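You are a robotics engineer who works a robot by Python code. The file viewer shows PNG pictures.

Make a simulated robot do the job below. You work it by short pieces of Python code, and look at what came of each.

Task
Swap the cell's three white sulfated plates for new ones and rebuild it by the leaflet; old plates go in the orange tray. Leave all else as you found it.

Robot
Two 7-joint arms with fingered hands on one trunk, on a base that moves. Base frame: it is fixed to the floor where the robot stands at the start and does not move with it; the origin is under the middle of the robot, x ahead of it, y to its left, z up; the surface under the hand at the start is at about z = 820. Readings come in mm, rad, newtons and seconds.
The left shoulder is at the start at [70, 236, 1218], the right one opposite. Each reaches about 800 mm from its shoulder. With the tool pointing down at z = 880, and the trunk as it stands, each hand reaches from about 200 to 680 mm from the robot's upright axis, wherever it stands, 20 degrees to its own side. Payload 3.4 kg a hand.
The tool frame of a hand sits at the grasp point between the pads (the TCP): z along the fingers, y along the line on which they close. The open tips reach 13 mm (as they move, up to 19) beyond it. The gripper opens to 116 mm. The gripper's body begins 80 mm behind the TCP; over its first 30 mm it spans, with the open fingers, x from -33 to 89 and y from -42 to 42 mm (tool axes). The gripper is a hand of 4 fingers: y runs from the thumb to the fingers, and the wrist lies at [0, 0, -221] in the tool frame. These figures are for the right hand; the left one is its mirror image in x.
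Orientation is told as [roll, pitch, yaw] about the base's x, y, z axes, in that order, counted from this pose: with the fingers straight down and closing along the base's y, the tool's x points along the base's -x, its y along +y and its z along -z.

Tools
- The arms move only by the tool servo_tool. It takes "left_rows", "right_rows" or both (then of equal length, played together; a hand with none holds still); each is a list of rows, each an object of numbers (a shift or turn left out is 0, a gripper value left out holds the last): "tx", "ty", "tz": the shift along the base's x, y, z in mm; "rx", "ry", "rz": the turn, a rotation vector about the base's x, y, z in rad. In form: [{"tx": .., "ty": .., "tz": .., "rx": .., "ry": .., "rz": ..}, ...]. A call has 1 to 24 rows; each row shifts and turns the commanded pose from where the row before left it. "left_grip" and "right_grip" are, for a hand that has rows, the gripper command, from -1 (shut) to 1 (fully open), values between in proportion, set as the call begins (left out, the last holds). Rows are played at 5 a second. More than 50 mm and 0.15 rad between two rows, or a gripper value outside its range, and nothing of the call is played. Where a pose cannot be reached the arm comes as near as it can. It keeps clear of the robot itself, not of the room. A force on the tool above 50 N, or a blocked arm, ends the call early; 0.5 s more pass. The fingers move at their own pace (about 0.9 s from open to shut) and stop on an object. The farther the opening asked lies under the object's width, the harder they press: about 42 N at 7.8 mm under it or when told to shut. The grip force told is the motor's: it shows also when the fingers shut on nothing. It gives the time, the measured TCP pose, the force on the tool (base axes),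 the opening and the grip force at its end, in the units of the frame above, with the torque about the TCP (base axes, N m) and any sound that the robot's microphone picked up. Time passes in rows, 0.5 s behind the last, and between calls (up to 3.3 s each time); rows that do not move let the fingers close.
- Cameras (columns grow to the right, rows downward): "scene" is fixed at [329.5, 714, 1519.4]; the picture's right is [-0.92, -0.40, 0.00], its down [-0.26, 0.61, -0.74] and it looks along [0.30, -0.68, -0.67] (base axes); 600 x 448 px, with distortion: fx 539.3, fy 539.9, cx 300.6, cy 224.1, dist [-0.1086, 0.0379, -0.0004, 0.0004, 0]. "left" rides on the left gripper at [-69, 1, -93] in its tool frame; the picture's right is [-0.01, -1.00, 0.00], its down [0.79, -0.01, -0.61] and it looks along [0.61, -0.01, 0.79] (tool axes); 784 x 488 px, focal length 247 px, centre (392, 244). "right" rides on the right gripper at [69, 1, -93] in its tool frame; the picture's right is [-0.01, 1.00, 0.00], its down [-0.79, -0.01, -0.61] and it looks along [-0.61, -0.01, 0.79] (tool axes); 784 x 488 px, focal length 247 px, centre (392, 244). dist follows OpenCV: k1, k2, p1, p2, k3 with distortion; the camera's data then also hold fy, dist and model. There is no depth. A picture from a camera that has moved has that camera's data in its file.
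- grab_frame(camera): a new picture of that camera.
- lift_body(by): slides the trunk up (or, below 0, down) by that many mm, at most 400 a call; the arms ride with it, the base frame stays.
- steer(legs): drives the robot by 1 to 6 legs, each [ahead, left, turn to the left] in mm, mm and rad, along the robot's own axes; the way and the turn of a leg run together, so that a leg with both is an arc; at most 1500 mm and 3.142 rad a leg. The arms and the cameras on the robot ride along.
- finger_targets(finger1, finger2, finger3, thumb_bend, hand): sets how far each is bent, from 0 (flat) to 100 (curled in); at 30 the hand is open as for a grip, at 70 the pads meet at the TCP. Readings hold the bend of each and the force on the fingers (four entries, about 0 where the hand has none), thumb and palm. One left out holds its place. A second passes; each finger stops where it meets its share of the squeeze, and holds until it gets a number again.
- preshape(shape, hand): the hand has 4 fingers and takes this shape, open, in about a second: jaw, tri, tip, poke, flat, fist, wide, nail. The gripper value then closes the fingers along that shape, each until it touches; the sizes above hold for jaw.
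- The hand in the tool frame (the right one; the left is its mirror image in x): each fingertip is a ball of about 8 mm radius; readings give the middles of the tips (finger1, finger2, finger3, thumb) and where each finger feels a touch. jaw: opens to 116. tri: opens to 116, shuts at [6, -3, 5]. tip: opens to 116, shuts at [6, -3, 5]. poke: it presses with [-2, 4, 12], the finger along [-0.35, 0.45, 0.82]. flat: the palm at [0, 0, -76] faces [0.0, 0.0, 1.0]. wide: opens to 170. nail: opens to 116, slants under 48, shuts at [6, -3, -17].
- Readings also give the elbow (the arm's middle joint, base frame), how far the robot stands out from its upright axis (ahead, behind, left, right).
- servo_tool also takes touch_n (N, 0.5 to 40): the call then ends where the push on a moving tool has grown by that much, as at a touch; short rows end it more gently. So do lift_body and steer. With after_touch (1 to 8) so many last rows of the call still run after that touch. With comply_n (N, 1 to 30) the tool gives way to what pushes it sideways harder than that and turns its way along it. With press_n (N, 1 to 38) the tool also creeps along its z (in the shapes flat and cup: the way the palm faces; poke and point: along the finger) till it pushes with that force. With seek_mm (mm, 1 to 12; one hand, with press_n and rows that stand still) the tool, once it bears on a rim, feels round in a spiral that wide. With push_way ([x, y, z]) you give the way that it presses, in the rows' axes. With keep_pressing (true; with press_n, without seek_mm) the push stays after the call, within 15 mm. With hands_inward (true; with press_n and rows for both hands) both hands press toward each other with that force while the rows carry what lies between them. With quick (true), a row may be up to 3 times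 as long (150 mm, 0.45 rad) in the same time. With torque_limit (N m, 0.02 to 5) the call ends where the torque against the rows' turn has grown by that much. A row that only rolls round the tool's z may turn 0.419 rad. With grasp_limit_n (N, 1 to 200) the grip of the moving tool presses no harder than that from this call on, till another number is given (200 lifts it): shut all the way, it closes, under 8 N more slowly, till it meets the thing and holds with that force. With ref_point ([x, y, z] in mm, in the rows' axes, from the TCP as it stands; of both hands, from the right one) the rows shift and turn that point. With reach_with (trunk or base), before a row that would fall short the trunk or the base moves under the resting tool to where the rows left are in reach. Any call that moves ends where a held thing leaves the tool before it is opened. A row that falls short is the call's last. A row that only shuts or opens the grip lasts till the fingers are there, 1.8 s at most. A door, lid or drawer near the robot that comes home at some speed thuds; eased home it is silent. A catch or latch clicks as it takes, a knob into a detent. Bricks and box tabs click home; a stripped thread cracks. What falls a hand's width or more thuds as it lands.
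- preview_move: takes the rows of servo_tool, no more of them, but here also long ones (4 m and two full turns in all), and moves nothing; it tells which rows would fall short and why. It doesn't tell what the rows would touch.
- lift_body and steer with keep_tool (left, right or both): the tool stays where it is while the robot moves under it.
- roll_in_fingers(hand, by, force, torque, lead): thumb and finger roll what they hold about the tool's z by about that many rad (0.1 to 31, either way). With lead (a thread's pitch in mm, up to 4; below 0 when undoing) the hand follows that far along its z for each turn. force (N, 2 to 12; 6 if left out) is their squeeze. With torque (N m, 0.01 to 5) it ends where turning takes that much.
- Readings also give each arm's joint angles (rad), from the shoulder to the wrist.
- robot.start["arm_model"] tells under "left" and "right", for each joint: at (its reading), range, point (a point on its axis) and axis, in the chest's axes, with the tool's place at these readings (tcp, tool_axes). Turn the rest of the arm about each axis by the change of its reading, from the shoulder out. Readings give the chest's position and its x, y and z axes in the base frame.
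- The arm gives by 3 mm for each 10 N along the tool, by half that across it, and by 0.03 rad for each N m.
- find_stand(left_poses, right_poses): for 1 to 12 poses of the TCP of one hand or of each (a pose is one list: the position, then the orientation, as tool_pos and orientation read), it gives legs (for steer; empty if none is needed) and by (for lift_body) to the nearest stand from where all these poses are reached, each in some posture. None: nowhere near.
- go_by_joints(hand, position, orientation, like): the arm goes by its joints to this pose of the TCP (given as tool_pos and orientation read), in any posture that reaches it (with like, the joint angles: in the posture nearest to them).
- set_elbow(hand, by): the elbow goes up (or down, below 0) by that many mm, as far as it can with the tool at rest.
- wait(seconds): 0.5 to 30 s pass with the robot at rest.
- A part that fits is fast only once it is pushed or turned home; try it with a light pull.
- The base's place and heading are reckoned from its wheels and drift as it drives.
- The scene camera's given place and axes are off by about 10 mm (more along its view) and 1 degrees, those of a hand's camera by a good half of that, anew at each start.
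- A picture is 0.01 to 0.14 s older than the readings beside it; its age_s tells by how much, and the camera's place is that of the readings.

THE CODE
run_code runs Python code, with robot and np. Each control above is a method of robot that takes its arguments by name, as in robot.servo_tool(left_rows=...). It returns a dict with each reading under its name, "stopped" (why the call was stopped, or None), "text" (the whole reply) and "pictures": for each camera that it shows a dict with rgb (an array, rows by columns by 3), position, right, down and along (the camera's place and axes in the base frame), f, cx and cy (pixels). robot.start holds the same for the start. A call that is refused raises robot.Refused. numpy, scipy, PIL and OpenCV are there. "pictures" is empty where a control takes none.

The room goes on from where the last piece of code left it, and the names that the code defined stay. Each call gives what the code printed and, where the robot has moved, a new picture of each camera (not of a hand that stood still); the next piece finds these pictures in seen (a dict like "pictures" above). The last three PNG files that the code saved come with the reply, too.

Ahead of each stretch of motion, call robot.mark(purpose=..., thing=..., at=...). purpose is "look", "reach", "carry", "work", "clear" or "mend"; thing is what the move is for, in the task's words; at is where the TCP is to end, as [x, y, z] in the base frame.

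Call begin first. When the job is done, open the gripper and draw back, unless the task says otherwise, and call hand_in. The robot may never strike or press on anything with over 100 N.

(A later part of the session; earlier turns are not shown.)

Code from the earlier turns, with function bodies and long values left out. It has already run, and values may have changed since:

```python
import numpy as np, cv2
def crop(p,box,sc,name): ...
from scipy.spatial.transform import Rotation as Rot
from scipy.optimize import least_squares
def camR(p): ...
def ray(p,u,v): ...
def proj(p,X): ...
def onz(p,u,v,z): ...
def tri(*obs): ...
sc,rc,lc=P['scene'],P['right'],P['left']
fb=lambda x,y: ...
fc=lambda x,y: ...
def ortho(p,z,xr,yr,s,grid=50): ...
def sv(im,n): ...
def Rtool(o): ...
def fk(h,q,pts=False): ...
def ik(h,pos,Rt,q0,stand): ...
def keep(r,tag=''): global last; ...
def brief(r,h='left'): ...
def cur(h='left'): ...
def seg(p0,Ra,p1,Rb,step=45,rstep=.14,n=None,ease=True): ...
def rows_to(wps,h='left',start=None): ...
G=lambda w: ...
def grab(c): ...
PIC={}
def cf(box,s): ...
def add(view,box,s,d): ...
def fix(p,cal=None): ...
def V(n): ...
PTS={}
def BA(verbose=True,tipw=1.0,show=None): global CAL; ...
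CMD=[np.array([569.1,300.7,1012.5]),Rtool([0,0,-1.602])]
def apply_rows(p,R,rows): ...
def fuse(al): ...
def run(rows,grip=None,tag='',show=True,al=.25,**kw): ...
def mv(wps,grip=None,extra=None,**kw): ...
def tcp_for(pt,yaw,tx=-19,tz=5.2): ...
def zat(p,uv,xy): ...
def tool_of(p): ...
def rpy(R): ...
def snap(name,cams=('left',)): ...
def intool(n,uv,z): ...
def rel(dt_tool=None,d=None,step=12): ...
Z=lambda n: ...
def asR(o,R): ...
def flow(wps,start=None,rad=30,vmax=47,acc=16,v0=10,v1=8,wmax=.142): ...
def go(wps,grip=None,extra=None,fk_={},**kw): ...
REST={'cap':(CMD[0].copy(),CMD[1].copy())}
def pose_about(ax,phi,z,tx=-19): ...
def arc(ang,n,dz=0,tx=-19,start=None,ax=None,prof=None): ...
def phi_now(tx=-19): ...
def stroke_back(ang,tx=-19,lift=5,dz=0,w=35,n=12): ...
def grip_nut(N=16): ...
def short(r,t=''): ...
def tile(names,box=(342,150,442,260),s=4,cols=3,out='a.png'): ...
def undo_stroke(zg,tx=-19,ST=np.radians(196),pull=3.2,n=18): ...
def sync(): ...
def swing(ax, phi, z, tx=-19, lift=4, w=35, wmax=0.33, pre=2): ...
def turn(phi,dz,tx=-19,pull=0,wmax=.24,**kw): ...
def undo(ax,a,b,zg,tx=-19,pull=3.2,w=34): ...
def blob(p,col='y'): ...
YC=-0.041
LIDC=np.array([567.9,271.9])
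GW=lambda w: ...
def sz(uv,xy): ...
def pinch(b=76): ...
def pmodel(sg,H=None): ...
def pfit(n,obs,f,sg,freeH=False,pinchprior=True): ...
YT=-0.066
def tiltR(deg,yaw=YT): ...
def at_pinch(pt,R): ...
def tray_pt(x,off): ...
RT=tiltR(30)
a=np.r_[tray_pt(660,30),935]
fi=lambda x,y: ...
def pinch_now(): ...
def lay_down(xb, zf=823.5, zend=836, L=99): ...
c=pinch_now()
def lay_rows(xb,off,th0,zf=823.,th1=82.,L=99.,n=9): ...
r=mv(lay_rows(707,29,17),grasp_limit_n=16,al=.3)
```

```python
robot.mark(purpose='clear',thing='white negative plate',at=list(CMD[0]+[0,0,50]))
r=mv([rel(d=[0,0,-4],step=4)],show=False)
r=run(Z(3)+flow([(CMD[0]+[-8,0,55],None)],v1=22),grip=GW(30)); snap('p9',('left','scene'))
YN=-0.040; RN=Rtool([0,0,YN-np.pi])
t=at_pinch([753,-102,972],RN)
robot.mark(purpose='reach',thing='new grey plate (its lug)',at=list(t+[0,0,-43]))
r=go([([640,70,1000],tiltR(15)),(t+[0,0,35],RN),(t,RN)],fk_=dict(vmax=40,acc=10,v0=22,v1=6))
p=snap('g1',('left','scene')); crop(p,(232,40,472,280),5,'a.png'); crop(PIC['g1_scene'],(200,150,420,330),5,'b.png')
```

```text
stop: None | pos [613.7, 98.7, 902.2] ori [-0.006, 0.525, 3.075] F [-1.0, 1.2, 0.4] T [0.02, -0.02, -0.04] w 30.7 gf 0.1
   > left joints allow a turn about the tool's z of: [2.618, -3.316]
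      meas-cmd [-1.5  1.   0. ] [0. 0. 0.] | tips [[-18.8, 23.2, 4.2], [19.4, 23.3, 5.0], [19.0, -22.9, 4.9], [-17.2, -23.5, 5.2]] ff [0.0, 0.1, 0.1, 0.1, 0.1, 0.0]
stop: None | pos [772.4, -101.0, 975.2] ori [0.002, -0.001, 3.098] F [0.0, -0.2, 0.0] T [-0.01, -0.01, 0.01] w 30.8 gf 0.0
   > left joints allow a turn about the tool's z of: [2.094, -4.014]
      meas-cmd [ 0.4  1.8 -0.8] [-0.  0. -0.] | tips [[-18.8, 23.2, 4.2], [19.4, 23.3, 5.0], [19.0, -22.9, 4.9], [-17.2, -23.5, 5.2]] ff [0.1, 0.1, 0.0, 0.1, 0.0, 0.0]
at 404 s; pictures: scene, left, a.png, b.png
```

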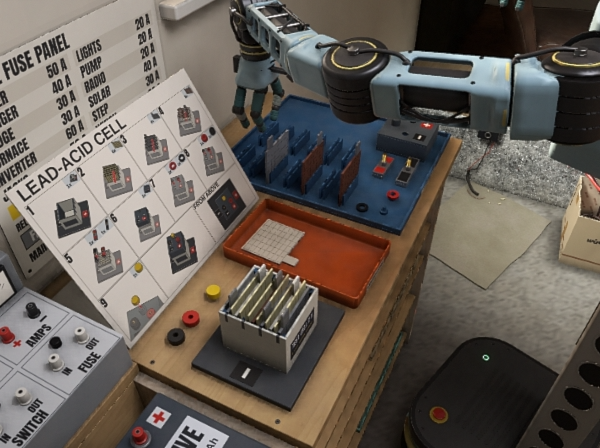

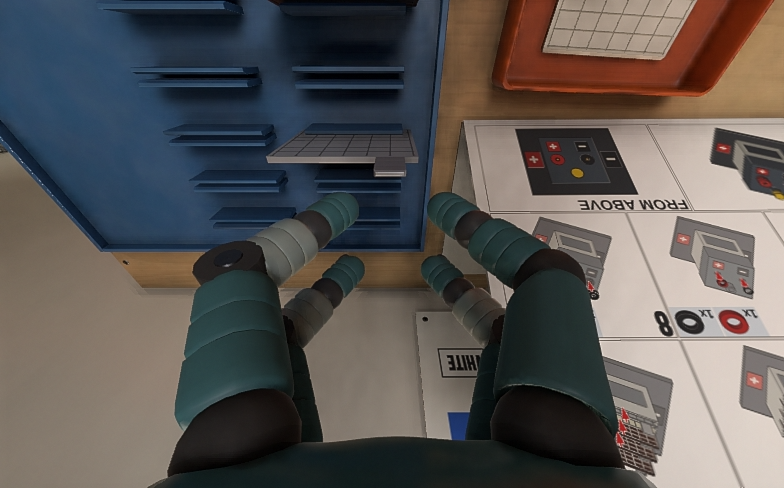

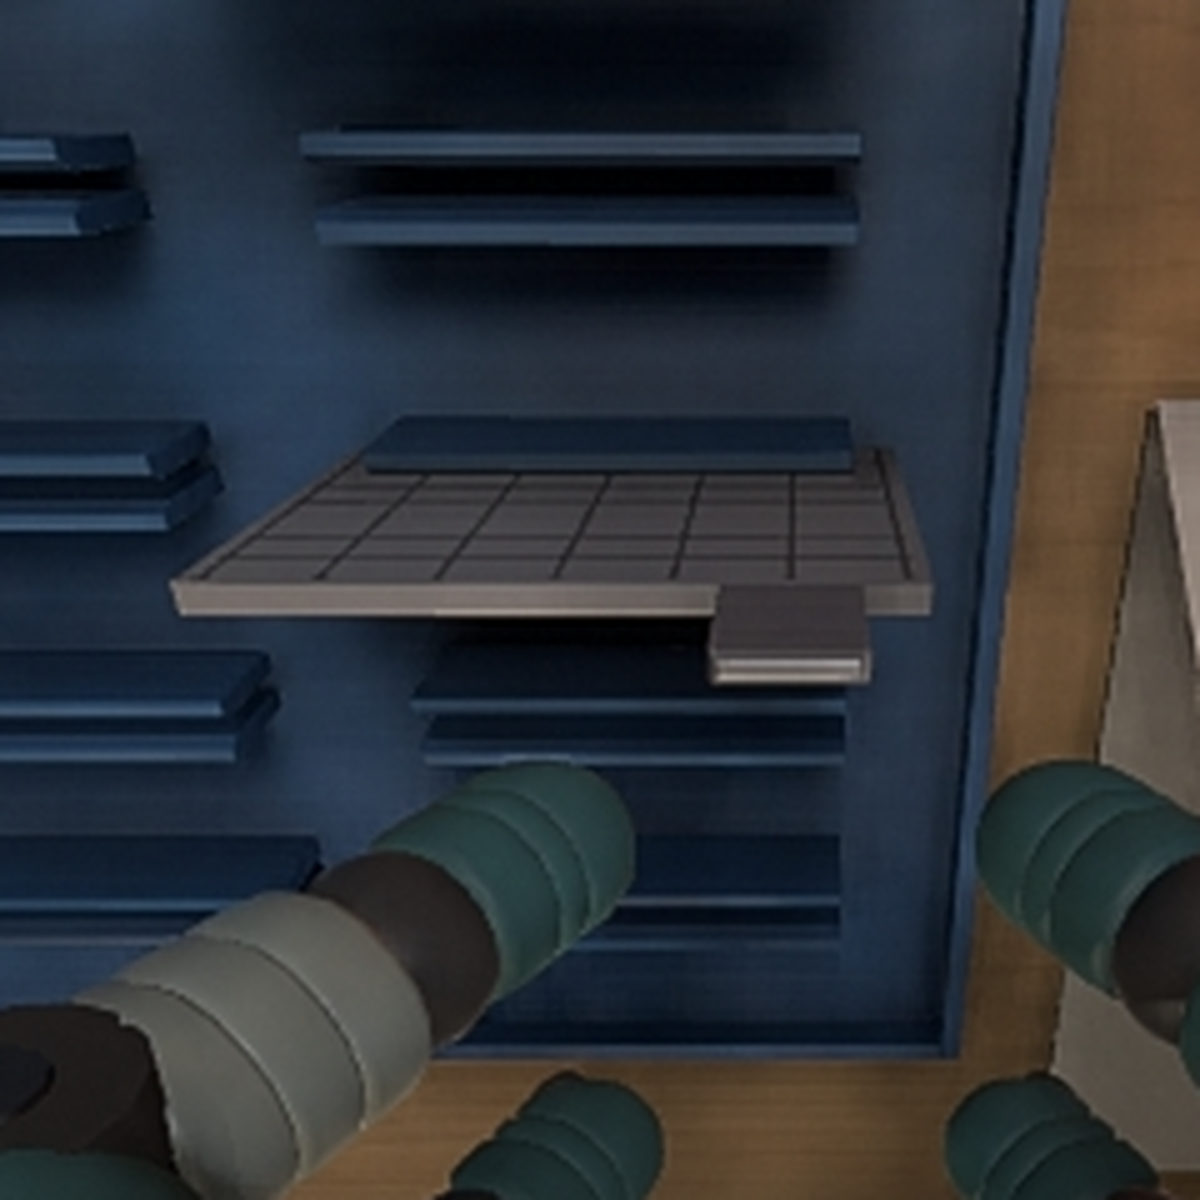

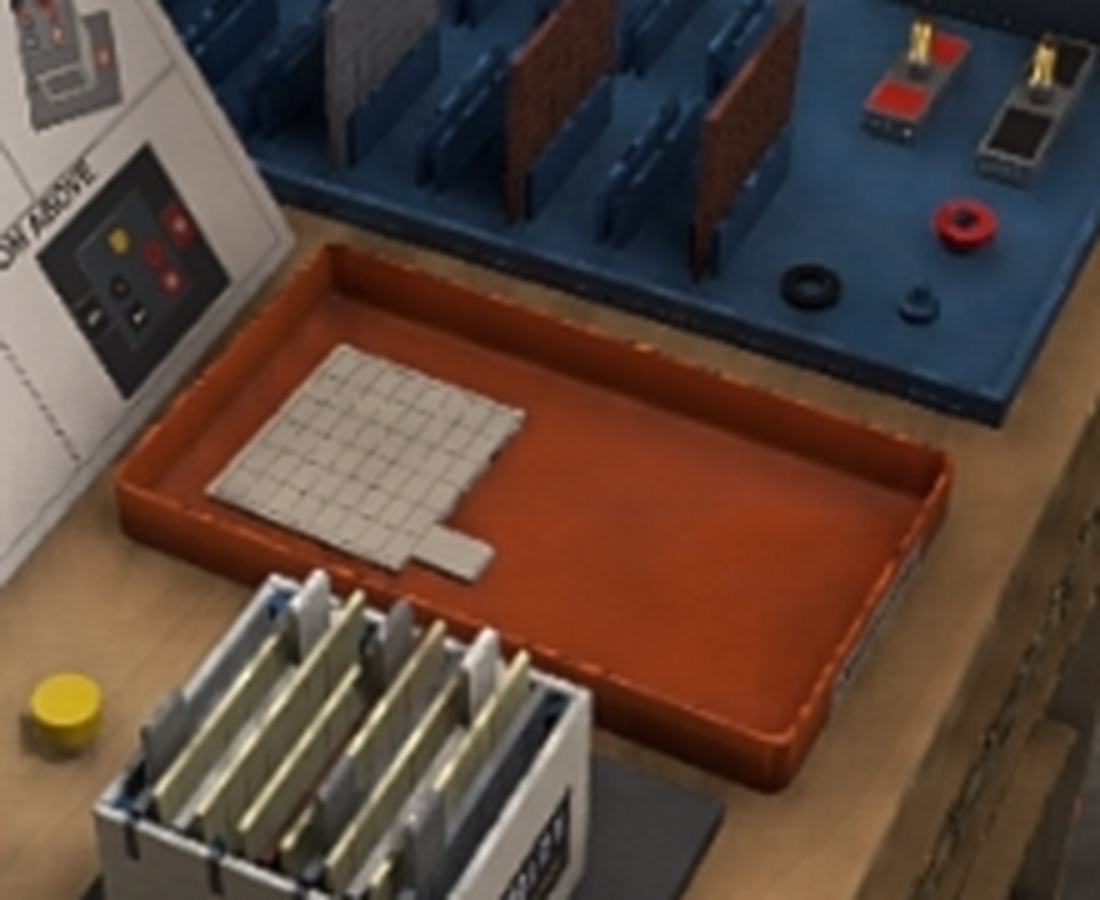

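```python
f=cf((232,40),5)
o=pfit('g1',{'tr':(169,579),'tl':(934,582),'br':(358,449),'bl':(892,449),'ur':(709,655),'ul':(871,656),'tr2':(180,614),'tl2':(930,615),'top':(789,673)},f,1,pinchprior=False)
lug=o[0]+o[1]@np.array([0,30,18.]); print('lug grasp in tool',lug,'top',o[0]+o[1]@np.array([0,30,26.]))
print(intool('g1',f(789,673),933),intool('g1',f(789,673),935))
oo,dd=ray(sc,183,68); print('leaflet top corner',oo+dd*(-45-oo[1])/dd[1],'bottom',onz(V('g1'),463,121,822))
```

```text
top mid [ 749.7 -131.5  909.9] rot deg (roll about x, pitch about y, yaw) [-0.08 -1.44 -0.4 ] H 82.0 res 3.8
 bottom mid [ 751.8 -131.7  827.9] pinch in plate [ 2.4 31.9 61.1]
lug grasp in tool [-20.22   1.93  47.19] top [-20.44   1.92  39.19]
(array([ 751.2 , -101.57,  933.  ]), array([-19.75,   1.99,  42.07])) (array([ 750.41, -101.51,  935.  ]), array([-20.55,   1.97,  40.07]))
leaflet top corner [ 892.86  -45.   1080.18] bottom [748.27 -35.35 822.  ]
at 404 s; pictures: none, as the robot has not moved
```

```python
r=mv([rel([lug[0]+19,lug[1],16],step=16),rel([lug[0]+19,lug[1],lug[2]-4.3],step=7)],touch_n=4)
p=snap('g2'); tile(['p2b','g2'],box=(332,150,452,280),s=5.5,cols=2); crop(p,(192,130,452,260),5,'b.png')
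```

```text
stop: None | pos [771.9, -104.4, 930.9] ori [0.002, -0.001, 3.098] F [0.7, 0.7, 0.7] T [0.01, -0.03, -0.02] w 30.8 gf 0.1
   > left joints allow a turn about the tool's z of: [2.094, -4.014]
      meas-cmd [ 1.1 -0.2 -2. ] [-0.  0. -0.] | tips [[-18.8, 23.2, 4.2], [19.4, 23.3, 5.0], [19.0, -22.9, 4.9], [-17.2, -23.5, 5.2]] ff [0.0, 0.1, 0.1, 0.0, 0.0, 0.1]
at 407 s; pictures: scene, left, a.png, b.png
```

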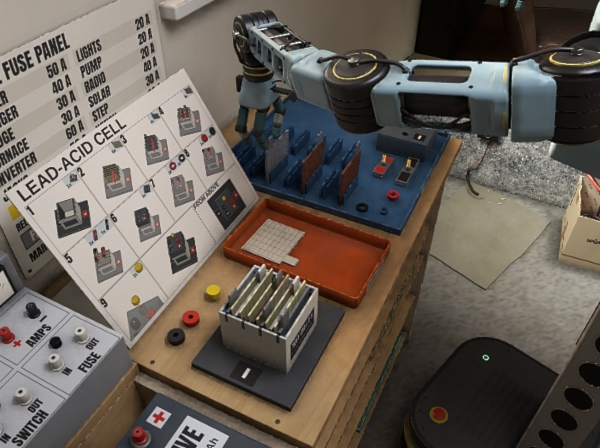

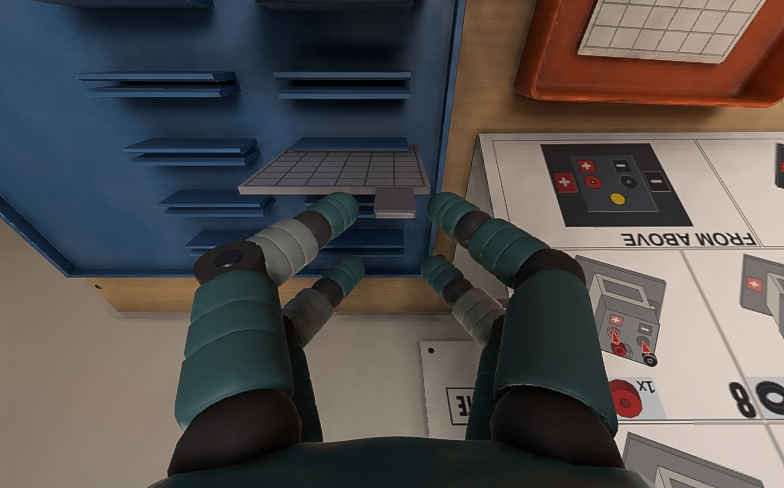

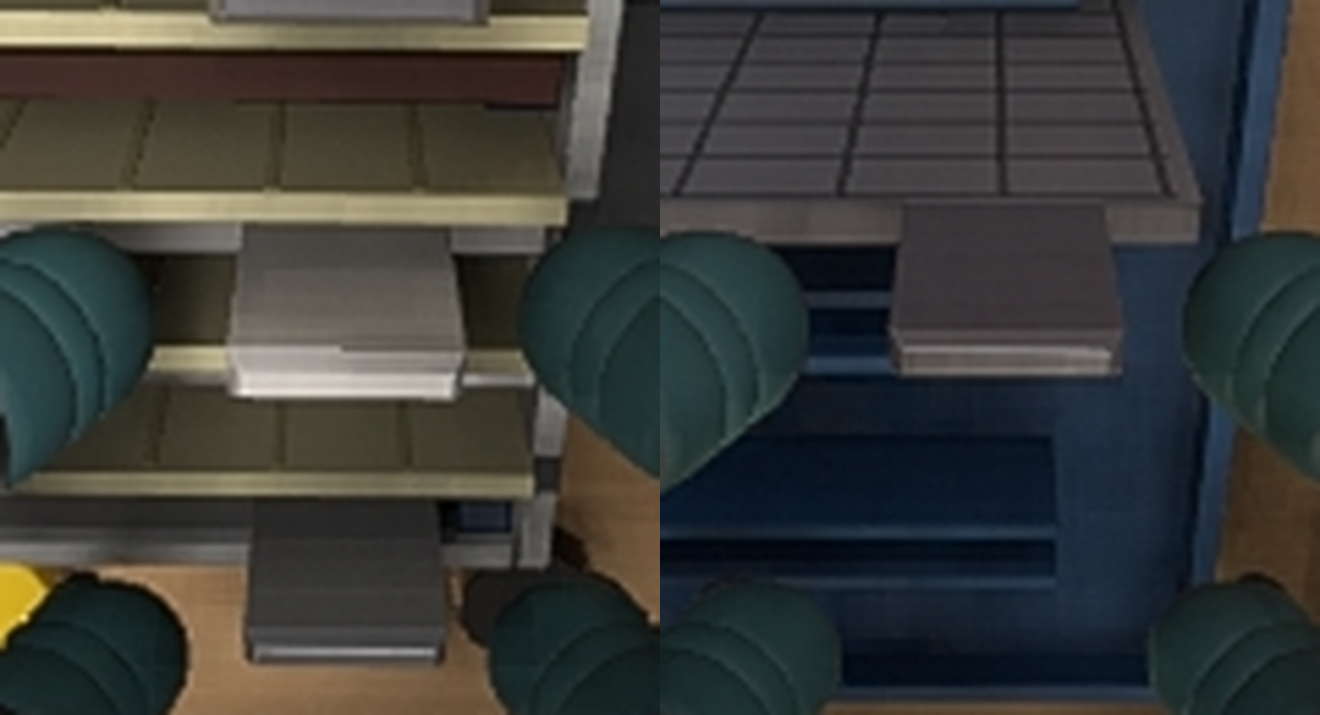

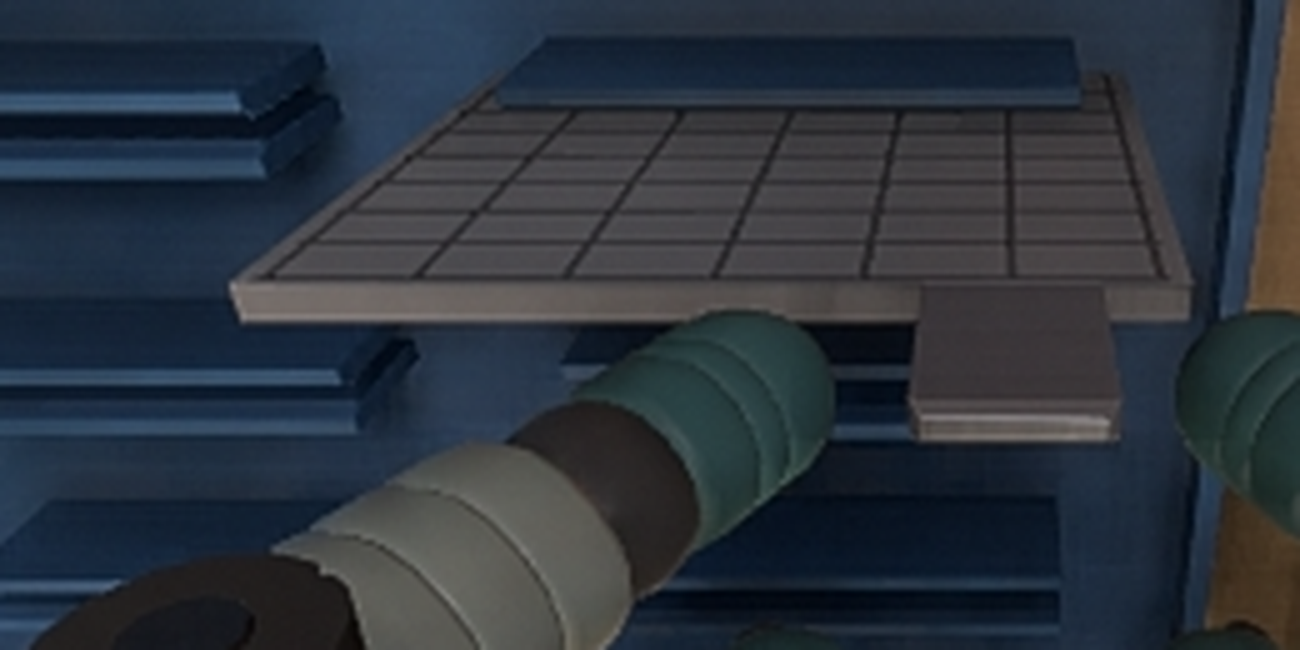

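```python
f=cf((192,130),5)
o=pfit('g2',{'tr':(230,283),'tl':(1192,285),'br':(495,75),'bl':(1122,73),'ur':(910,399),'ul':(1121,399),'tr2':(242,322),'tl2':(1190,319),'top':(1015,423)},f,1,pinchprior=False)
lug=o[0]+o[1]@np.array([0,30,18.]); print('lug grasp in tool',lug)
def slot(k):  # middle of slot k (1..7)
    return LIDC+np.array([np.cos(YC),np.sin(YC)])*14.05*(k-4)
LIDC=(PTS['s3r'][:2]+PTS['s3l'][:2]+PTS['s4r'][:2]+PTS['s4l'][:2])/4; print(LIDC,(PTS['case_fr']+PTS['case_fl'])/2,[slot(k).round(1) for k in (2,5,6)])
if abs(lug[0]+19)<1.3:
    r=run(Z(8),grip=-1,grasp_limit_n=34,al=.2); print(r['left_touch'])
    robot.mark(purpose='carry',thing='new grey plate (into the 5th slot)',at=[602,301,942])
    r=mv([rel(d=[0,0,8],step=4),rel(d=[0,0,45],step=10)]); print(r['left_touch'])
    p=snap('g3'); crop(p,(192,90,452,260),5,'b.png')
```

```text
top mid [ 750.8 -131.9  909.4] rot deg (roll about x, pitch about y, yaw) [-0.2  -1.67 -0.24] H 82.0 res 4.4
 bottom mid [ 753.2 -132.3  827.4] pinch in plate [ 0.2 29.5 19.6]
lug grasp in tool [-19.12  -0.54   5.61]
[568.48 271.93] [513.37 274.53 917.58] [array([540.4, 273.1]), array([582.5, 271.4]), array([596.6, 270.8])]
stop: None | pos [771.8, -104.3, 930.4] ori [0.002, -0.001, 3.098] F [0.4, 0.2, -0.8] T [-0.06, 0.01, -0.02] w 9.0 gf 33.9
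   > left joints allow a turn about the tool's z of: [2.094, -4.014]
      meas-cmd [ 0.7 -0.  -2. ] [-0.  0. -0.] | tips [[-19.2, 14.9, 4.1], [18.7, 6.0, 4.1], [18.8, -3.4, 4.1], [-18.3, -11.9, 3.0]] ff [32.0, 0.0, 0.0, 0.0, 32.3, 0.1]
[[-19.4, 11.3, 4.4], None, None, [-17.5, -6.8, 3.0]]
stop: None | pos [771.9, -103.7, 976.5] ori [0.0, -0.001, 3.098] F [-0.1, 0.1, -2.3] T [0.06, -0.05, -0.01] w 9.0 gf 33.8
   > left joints allow a turn about the tool's z of: [2.094, -4.014]
      meas-cmd [ 0.7  0.6 -0.5] [ 0.  0. -0.] | tips [[-19.2, 14.9, 4.1], [18.7, 6.0, 4.1], [18.8, -3.4, 4.1], [-18.3, -11.9, 3.0]] ff [32.0, 0.0, 0.1, 0.0, 31.7, 0.1]
[[-18.8, 11.3, 3.8], None, None, [-18.6, -7.0, 3.4]]
at 411 s; pictures: scene, left, b.png
```

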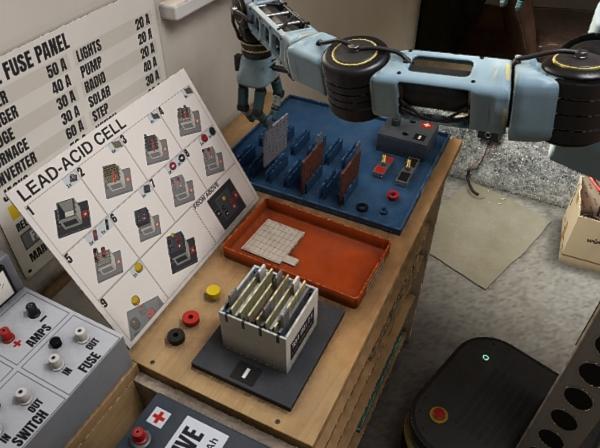

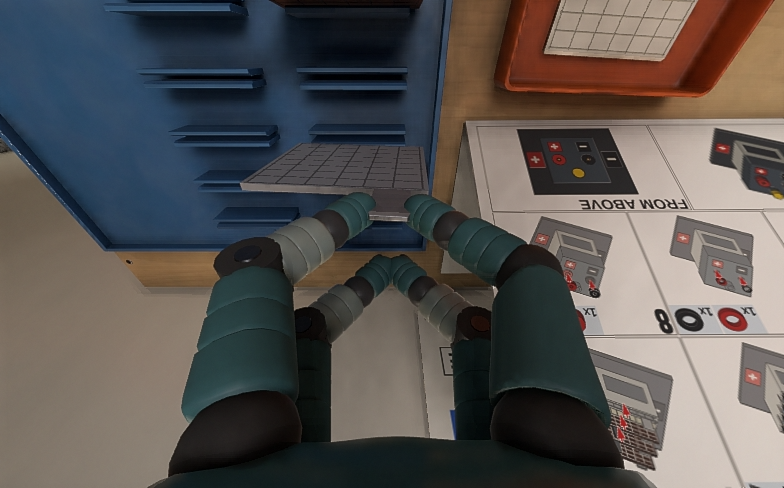

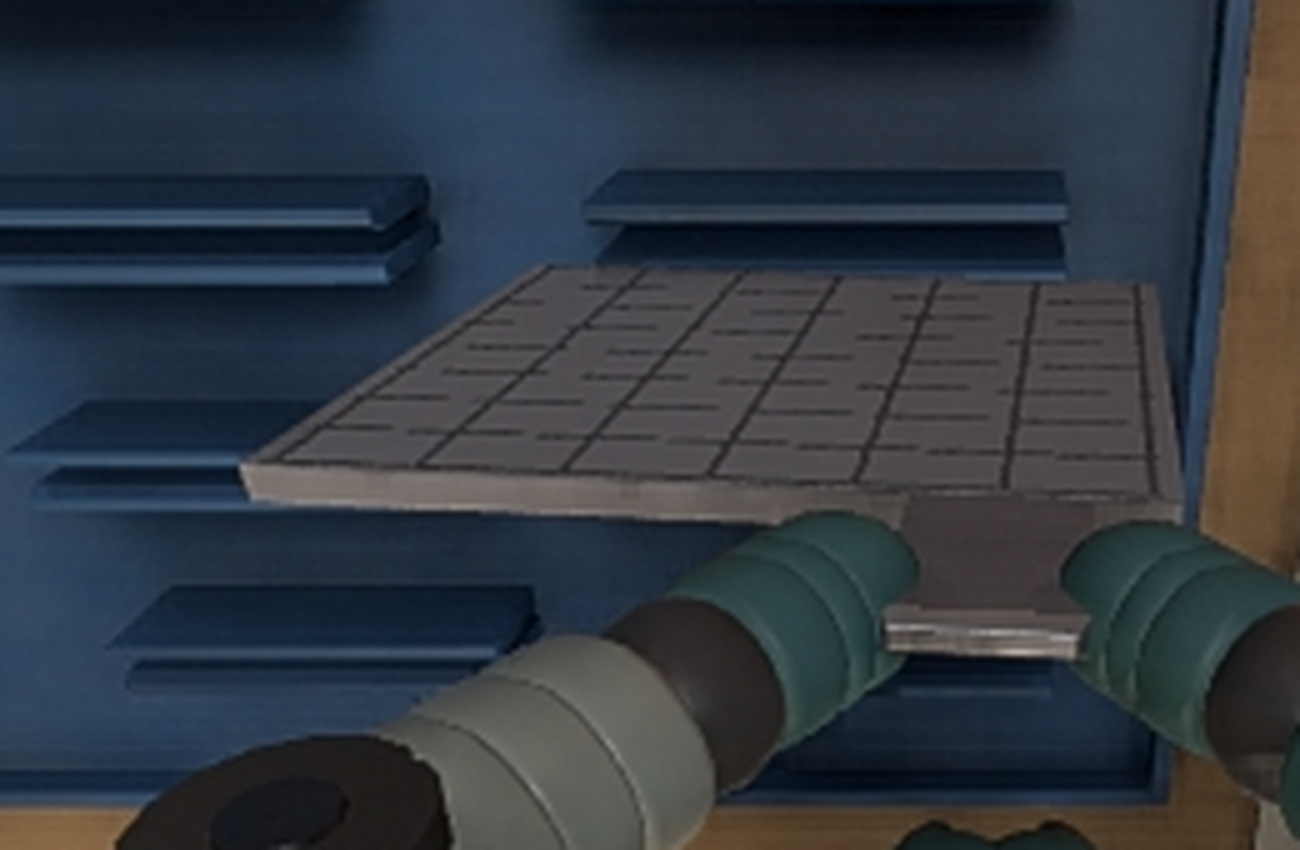

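```python
f=cf((192,90),5)
o=pfit('g3',{'tr':(239,464),'tl':(1184,504),'br':(541,265),'bl':(1155,285),'ur':(885,604),'ul':(1091,615),'tr2':(251,500)},f,1)
def tool_for(o,k,ztop,dxy=(0,0)):
    Rp=Rot.from_euler('z',YC).as_matrix(); R=Rp@o[1].T
    return np.r_[slot(k)+np.array(dxy),ztop]-R@o[0],R
t,R=tool_for(o,5,1036); print(t,rpy(R))
r=go([(CMD[0]+[-3,0,88],None),([690,60,1078],R),(t+[0,-25,16],R),(t,R)],fk_=dict(vmax=36,acc=8,v0=10,v1=4)); print(r['left_touch'])
p=snap('g4',('left','scene')); crop(p,(222,20,482,260),5,'a.png'); crop(PIC['g4_scene'],(190,200,340,370),6.5,'b.png')
```

```text
top mid [ 752.2 -132.5  953.1] rot deg (roll about x, pitch about y, yaw) [ 3.97 -1.75 -1.17] H 82.0 res 3.3
 bottom mid [ 754.9 -126.9  871.3] pinch in plate [-0.6 31.6 17.9]
[ 602.35  302.76 1057.3 ] [ 0.07 -0.03  3.12]
stop: None | pos [601.9, 302.3, 1057.7] ori [0.067, -0.034, 3.115] F [-0.1, 0.3, -1.8] T [0.05, -0.04, 0.01] w 9.1 gf 34.3
   > left joints allow a turn about the tool's z of: [1.571, -4.363]
      meas-cmd [-0.5 -0.5  0.4] [-0.  0. -0.] | tips [[-19.2, 13.6, 4.0], [18.7, 6.0, 4.1], [18.8, -3.4, 4.1], [-18.8, -11.8, 2.7]] ff [31.9, 0.2, 0.0, 0.0, 31.9, 0.1]
[[-19.1, 9.7, 2.9], None, None, [-19.2, -7.9, 3.5]]
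at 416 s; pictures: scene, left, a.png, b.png
```

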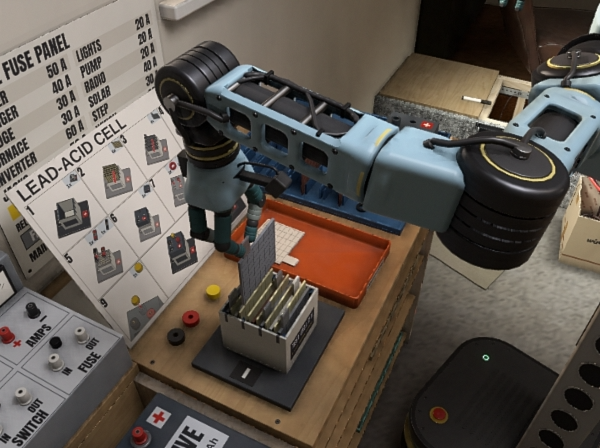

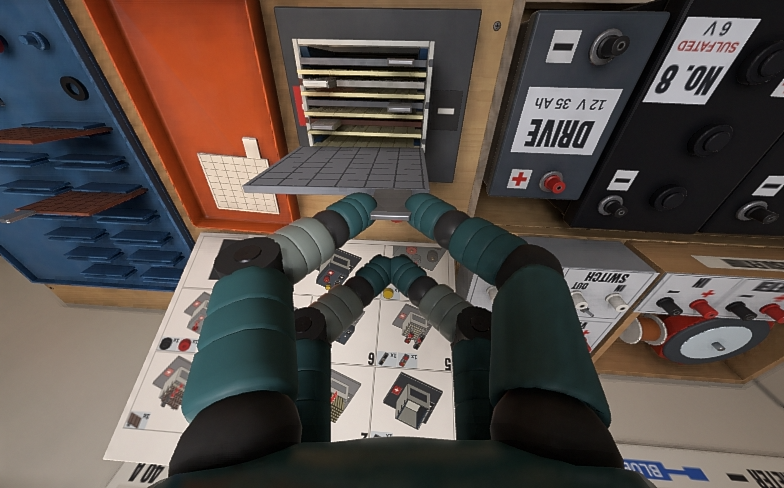

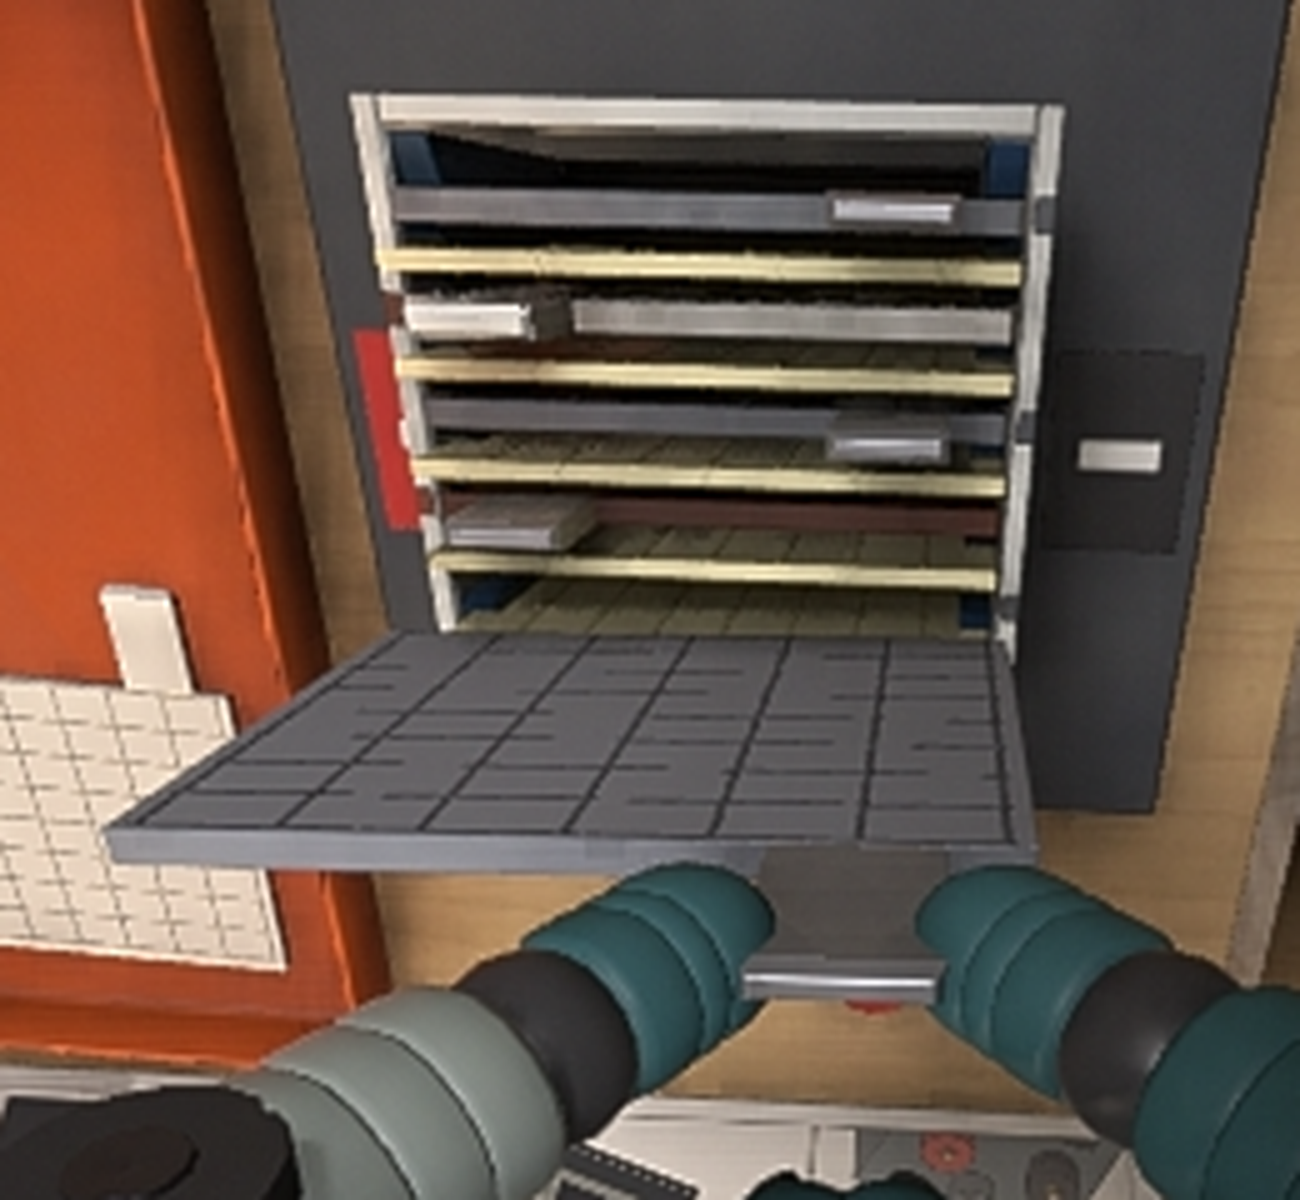

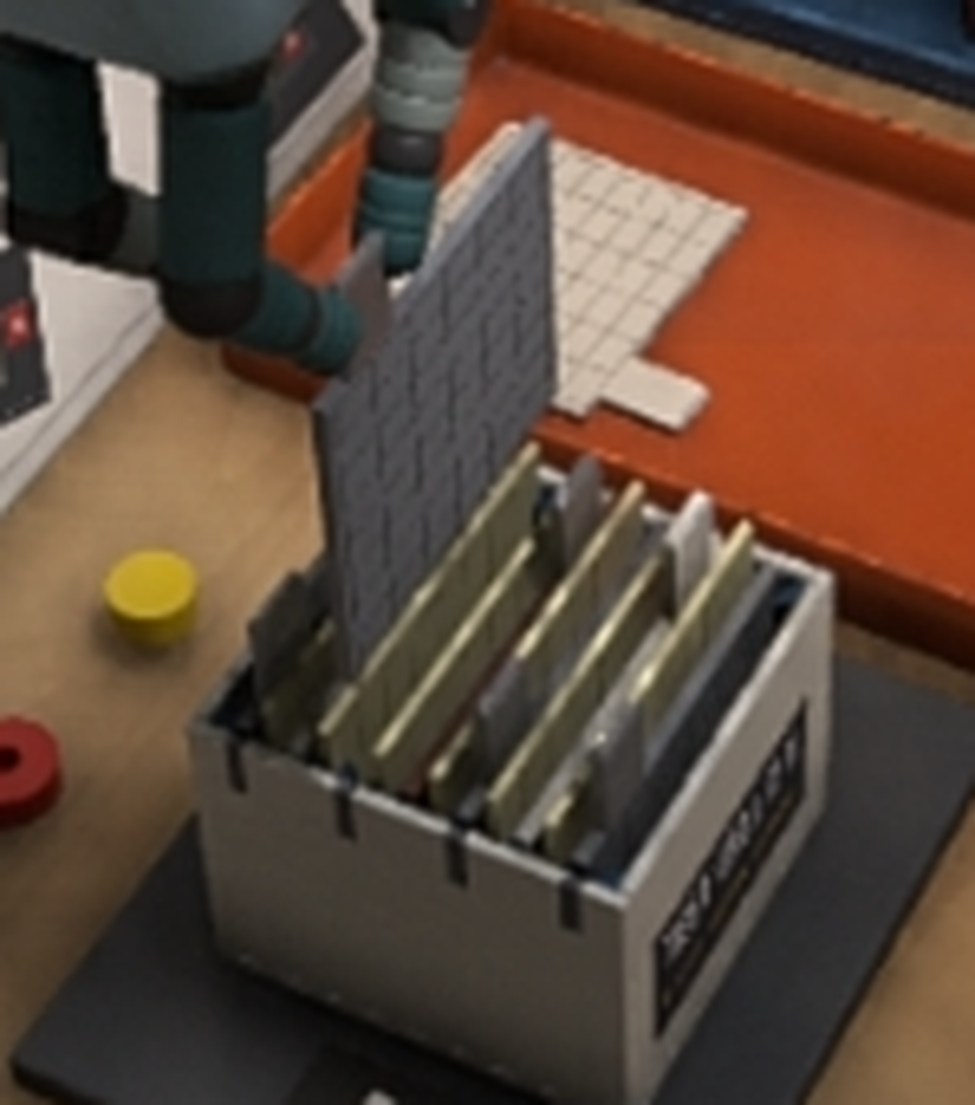

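```python
def reloc(n,obs,f):
    p0=PIC[n]; 
    def mk(x):
        Rn=Rot.from_rotvec(x[3:]).as_matrix(); q=dict(p0); q['position']=p0['tp']+x[:3]+Rn@(p0['position']-p0['tp'])
        q['right'],q['down'],q['along']=(Rn@np.array([p0['right'],p0['down'],p0['along']]).T).T; q['tp']=p0['tp']+x[:3]; q['tR']=Rn@p0['tR']; return q
    def res(x):
        q=fix(mk(x)); return np.r_[np.concatenate([(proj(q,PTS[k])[0]-f(*v))/.5 for k,v in obs.items()]),x[:3]/.8,x[3:]/.003]
    r=least_squares(res,np.zeros(6)); print(' reloc',r.x[:3].round(2),np.degrees(r.x[3:]).round(2),'res',np.abs(r.fun[:-6]).max().round(1)); PIC[n+'r']=mk(r.x); return n+'r'
def relpose(n,t,R):
    # the command that takes the tool from the pose of picture n to (t,R)
    p=PIC[n]; return CMD[0]+(np.array(t)-p['tp']), R@p['tR'].T@CMD[1]
f=cf((222,20),5)
n=reloc('g4',{'case_fr':(350,94),'case_fl':(1065,105),'lug1':(893,210),'lug3':(886,446),'s1r':(378,258),'s1l':(1021,272),'s2r':(396,368),'s2l':(1012,384),'s3r':(413,468),'s3l':(1005,485),'s4r':(432,562),'s4l':(996,580)},f)
o=pfit(n,{'tr':(102,828),'tl':(1037,846),'br':(394,631),'bl':(1006,641),'ur':(746,957),'ul':(950,962),'tr2':(114,862)},f,1)
t,R=tool_for(o,5,1036); print(t-PIC[n]['tp'],np.degrees(Rot.from_matrix(R@PIC[n]['tR'].T).as_rotvec()))
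print('case mid y at slot',((PTS['case_fr']+PTS['case_fl'])/2)[:2]+np.array([np.cos(YC),np.sin(YC)])*69.1,slot(5))
```

```text
reloc [ 0.11  0.1  -0.07] [-0.02 -0.02 -0.07] res 1.1
 top mid [ 581.4  273.1 1035.9] rot deg (roll about x, pitch about y, yaw) [-0.37 -0.5   0.59] H 82.0 res 3.9
 bottom mid [582.1 272.6 953.9] pinch in plate [-0.8 30.9 18.8]
[ 1.59 -2.13  0.16] [ 0.39  0.49 -0.59]
case mid y at slot [582.41 271.69] [582.52 271.35]
at 416 s; pictures: none, as the robot has not moved
```

```python
import inspect
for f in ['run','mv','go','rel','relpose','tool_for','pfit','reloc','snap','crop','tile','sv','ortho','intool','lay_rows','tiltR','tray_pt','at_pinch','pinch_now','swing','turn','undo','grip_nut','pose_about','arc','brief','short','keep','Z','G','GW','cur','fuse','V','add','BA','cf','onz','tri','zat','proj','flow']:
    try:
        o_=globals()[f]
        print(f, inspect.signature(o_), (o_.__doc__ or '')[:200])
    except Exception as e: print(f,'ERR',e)
print(n,o,t,R)
print(cur())
print(list(PIC.keys())[-10:])
print(REST)
```

```text
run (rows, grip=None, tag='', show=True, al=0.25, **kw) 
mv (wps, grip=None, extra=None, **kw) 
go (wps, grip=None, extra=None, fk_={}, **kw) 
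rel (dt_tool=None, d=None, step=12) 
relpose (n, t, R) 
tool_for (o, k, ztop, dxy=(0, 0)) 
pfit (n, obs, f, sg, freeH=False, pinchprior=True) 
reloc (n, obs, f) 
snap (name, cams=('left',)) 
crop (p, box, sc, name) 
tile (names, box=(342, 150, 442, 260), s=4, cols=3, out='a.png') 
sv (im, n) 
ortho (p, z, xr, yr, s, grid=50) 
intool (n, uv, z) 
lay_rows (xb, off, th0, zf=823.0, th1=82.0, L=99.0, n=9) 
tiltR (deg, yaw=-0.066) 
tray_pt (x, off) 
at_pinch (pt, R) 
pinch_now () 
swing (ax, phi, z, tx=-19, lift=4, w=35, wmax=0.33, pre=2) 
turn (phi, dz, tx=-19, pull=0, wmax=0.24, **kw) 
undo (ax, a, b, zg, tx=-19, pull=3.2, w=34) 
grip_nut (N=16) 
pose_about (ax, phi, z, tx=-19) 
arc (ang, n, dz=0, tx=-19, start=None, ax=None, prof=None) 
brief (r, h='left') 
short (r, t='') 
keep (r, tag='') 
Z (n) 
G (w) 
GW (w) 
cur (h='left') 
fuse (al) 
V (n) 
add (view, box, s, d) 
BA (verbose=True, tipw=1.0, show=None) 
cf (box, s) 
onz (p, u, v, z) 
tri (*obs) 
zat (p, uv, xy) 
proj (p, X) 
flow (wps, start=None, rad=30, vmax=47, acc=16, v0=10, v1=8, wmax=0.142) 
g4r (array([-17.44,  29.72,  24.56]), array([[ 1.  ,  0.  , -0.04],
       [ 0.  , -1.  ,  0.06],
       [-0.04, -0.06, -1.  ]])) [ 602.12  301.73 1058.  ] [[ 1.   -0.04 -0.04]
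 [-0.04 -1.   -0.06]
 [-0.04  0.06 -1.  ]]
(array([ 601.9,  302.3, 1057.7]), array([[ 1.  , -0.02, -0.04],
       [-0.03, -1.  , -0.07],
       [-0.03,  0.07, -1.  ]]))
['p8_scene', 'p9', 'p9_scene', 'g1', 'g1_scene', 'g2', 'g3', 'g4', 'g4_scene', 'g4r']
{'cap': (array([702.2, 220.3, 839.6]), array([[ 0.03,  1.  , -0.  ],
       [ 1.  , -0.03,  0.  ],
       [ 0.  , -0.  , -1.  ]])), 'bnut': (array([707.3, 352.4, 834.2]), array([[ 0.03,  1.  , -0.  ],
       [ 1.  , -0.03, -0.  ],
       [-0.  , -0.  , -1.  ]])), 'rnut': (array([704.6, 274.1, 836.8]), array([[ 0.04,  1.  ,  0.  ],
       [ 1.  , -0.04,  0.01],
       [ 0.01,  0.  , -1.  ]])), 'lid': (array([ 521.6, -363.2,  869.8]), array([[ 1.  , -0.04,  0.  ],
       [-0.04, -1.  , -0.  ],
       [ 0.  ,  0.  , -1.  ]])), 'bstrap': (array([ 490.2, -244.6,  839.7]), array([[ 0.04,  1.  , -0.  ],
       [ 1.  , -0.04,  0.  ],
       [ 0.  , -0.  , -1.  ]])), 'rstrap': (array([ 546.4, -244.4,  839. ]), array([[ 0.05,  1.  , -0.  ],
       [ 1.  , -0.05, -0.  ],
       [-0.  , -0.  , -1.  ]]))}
at 416 s; pictures: none, as the robot has not moved
```

```python
import dis
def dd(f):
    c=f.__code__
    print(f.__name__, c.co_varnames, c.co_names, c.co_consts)
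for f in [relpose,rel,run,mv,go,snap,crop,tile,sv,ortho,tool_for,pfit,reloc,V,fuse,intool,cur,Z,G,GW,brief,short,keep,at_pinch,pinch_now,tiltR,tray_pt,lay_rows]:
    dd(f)
snap('h0',('left','scene'))
print(PIC['h0'].keys())
from PIL import Image
Image.fromarray(PIC['h0']['rgb']).resize((1568,976)).save('a.png')
Image.fromarray(PIC['h0_scene']['rgb']).resize((1200,896)).save('b.png')
```

```text
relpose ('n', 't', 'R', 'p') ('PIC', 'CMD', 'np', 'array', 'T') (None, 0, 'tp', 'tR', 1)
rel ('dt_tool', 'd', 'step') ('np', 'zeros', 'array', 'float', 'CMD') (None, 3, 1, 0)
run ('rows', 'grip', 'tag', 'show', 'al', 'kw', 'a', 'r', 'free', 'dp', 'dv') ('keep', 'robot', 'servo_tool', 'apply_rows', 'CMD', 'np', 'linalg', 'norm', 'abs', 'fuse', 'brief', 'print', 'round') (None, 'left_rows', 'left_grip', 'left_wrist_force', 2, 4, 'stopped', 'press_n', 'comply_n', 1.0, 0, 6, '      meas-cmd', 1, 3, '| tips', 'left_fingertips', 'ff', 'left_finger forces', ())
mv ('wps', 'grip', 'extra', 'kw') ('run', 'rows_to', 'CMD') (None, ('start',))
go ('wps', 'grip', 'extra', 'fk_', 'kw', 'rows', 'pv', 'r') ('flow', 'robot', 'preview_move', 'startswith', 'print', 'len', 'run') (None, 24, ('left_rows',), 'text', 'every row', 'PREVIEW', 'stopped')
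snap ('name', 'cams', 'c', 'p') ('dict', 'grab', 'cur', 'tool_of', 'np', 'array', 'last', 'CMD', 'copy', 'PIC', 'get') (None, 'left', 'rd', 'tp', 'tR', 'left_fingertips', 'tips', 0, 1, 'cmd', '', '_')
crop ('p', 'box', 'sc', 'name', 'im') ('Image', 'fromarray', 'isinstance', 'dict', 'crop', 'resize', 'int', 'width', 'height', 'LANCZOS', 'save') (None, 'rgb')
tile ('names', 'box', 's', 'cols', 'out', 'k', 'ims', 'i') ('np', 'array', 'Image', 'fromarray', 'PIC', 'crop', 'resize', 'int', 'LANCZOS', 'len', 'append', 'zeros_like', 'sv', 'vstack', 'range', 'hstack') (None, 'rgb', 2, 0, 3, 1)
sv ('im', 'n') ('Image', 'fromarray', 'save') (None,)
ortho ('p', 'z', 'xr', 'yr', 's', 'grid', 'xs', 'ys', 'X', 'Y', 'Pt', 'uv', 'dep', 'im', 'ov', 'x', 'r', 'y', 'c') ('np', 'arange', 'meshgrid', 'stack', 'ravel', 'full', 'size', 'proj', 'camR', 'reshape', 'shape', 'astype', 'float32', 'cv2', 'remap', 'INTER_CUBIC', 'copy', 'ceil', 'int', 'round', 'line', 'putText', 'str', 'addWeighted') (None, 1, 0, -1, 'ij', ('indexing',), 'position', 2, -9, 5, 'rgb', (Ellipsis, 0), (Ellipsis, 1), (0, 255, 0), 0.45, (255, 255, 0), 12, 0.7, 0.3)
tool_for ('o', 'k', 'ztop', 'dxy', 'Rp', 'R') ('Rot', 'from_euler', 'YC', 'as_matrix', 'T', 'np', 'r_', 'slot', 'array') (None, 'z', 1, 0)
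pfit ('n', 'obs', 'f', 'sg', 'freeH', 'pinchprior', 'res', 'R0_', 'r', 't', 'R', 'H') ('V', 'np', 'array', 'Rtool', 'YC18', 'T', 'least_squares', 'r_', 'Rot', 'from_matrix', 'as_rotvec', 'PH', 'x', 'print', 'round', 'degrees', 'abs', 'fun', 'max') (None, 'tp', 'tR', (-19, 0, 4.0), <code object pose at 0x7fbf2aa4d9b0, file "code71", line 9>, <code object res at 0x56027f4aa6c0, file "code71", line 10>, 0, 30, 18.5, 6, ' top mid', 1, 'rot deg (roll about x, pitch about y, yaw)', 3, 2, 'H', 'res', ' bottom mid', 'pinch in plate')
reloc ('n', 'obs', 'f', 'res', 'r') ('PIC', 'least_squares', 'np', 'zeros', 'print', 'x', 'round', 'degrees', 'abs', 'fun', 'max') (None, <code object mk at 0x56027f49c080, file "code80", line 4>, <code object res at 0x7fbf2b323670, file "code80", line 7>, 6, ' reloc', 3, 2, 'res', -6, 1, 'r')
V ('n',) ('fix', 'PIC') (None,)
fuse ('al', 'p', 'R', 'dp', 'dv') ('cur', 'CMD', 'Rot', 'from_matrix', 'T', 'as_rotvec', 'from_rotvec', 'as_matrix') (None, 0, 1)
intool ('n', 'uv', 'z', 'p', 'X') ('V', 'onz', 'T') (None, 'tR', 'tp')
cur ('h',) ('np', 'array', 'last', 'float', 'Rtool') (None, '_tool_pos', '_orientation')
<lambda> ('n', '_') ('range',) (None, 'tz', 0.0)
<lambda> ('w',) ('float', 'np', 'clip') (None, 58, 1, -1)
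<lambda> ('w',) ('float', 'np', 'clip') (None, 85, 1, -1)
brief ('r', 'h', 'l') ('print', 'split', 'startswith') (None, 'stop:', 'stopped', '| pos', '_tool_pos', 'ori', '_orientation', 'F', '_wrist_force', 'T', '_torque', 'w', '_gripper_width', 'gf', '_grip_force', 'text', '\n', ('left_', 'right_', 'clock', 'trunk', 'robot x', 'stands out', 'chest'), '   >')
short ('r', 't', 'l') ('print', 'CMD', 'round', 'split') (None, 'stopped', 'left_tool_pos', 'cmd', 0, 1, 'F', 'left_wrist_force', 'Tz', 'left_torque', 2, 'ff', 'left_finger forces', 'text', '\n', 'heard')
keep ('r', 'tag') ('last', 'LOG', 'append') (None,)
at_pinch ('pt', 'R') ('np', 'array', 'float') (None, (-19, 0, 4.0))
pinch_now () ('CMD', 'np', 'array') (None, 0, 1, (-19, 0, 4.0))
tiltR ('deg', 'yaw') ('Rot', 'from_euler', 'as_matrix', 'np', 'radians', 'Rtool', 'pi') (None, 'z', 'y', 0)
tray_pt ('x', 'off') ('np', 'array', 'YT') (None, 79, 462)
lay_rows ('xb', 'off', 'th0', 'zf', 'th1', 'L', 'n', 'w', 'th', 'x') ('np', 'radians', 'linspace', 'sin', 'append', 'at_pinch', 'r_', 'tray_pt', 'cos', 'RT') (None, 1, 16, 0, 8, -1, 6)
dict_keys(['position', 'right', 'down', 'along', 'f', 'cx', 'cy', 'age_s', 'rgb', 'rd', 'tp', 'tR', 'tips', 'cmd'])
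at 416 s; pictures: a.png, b.png
```

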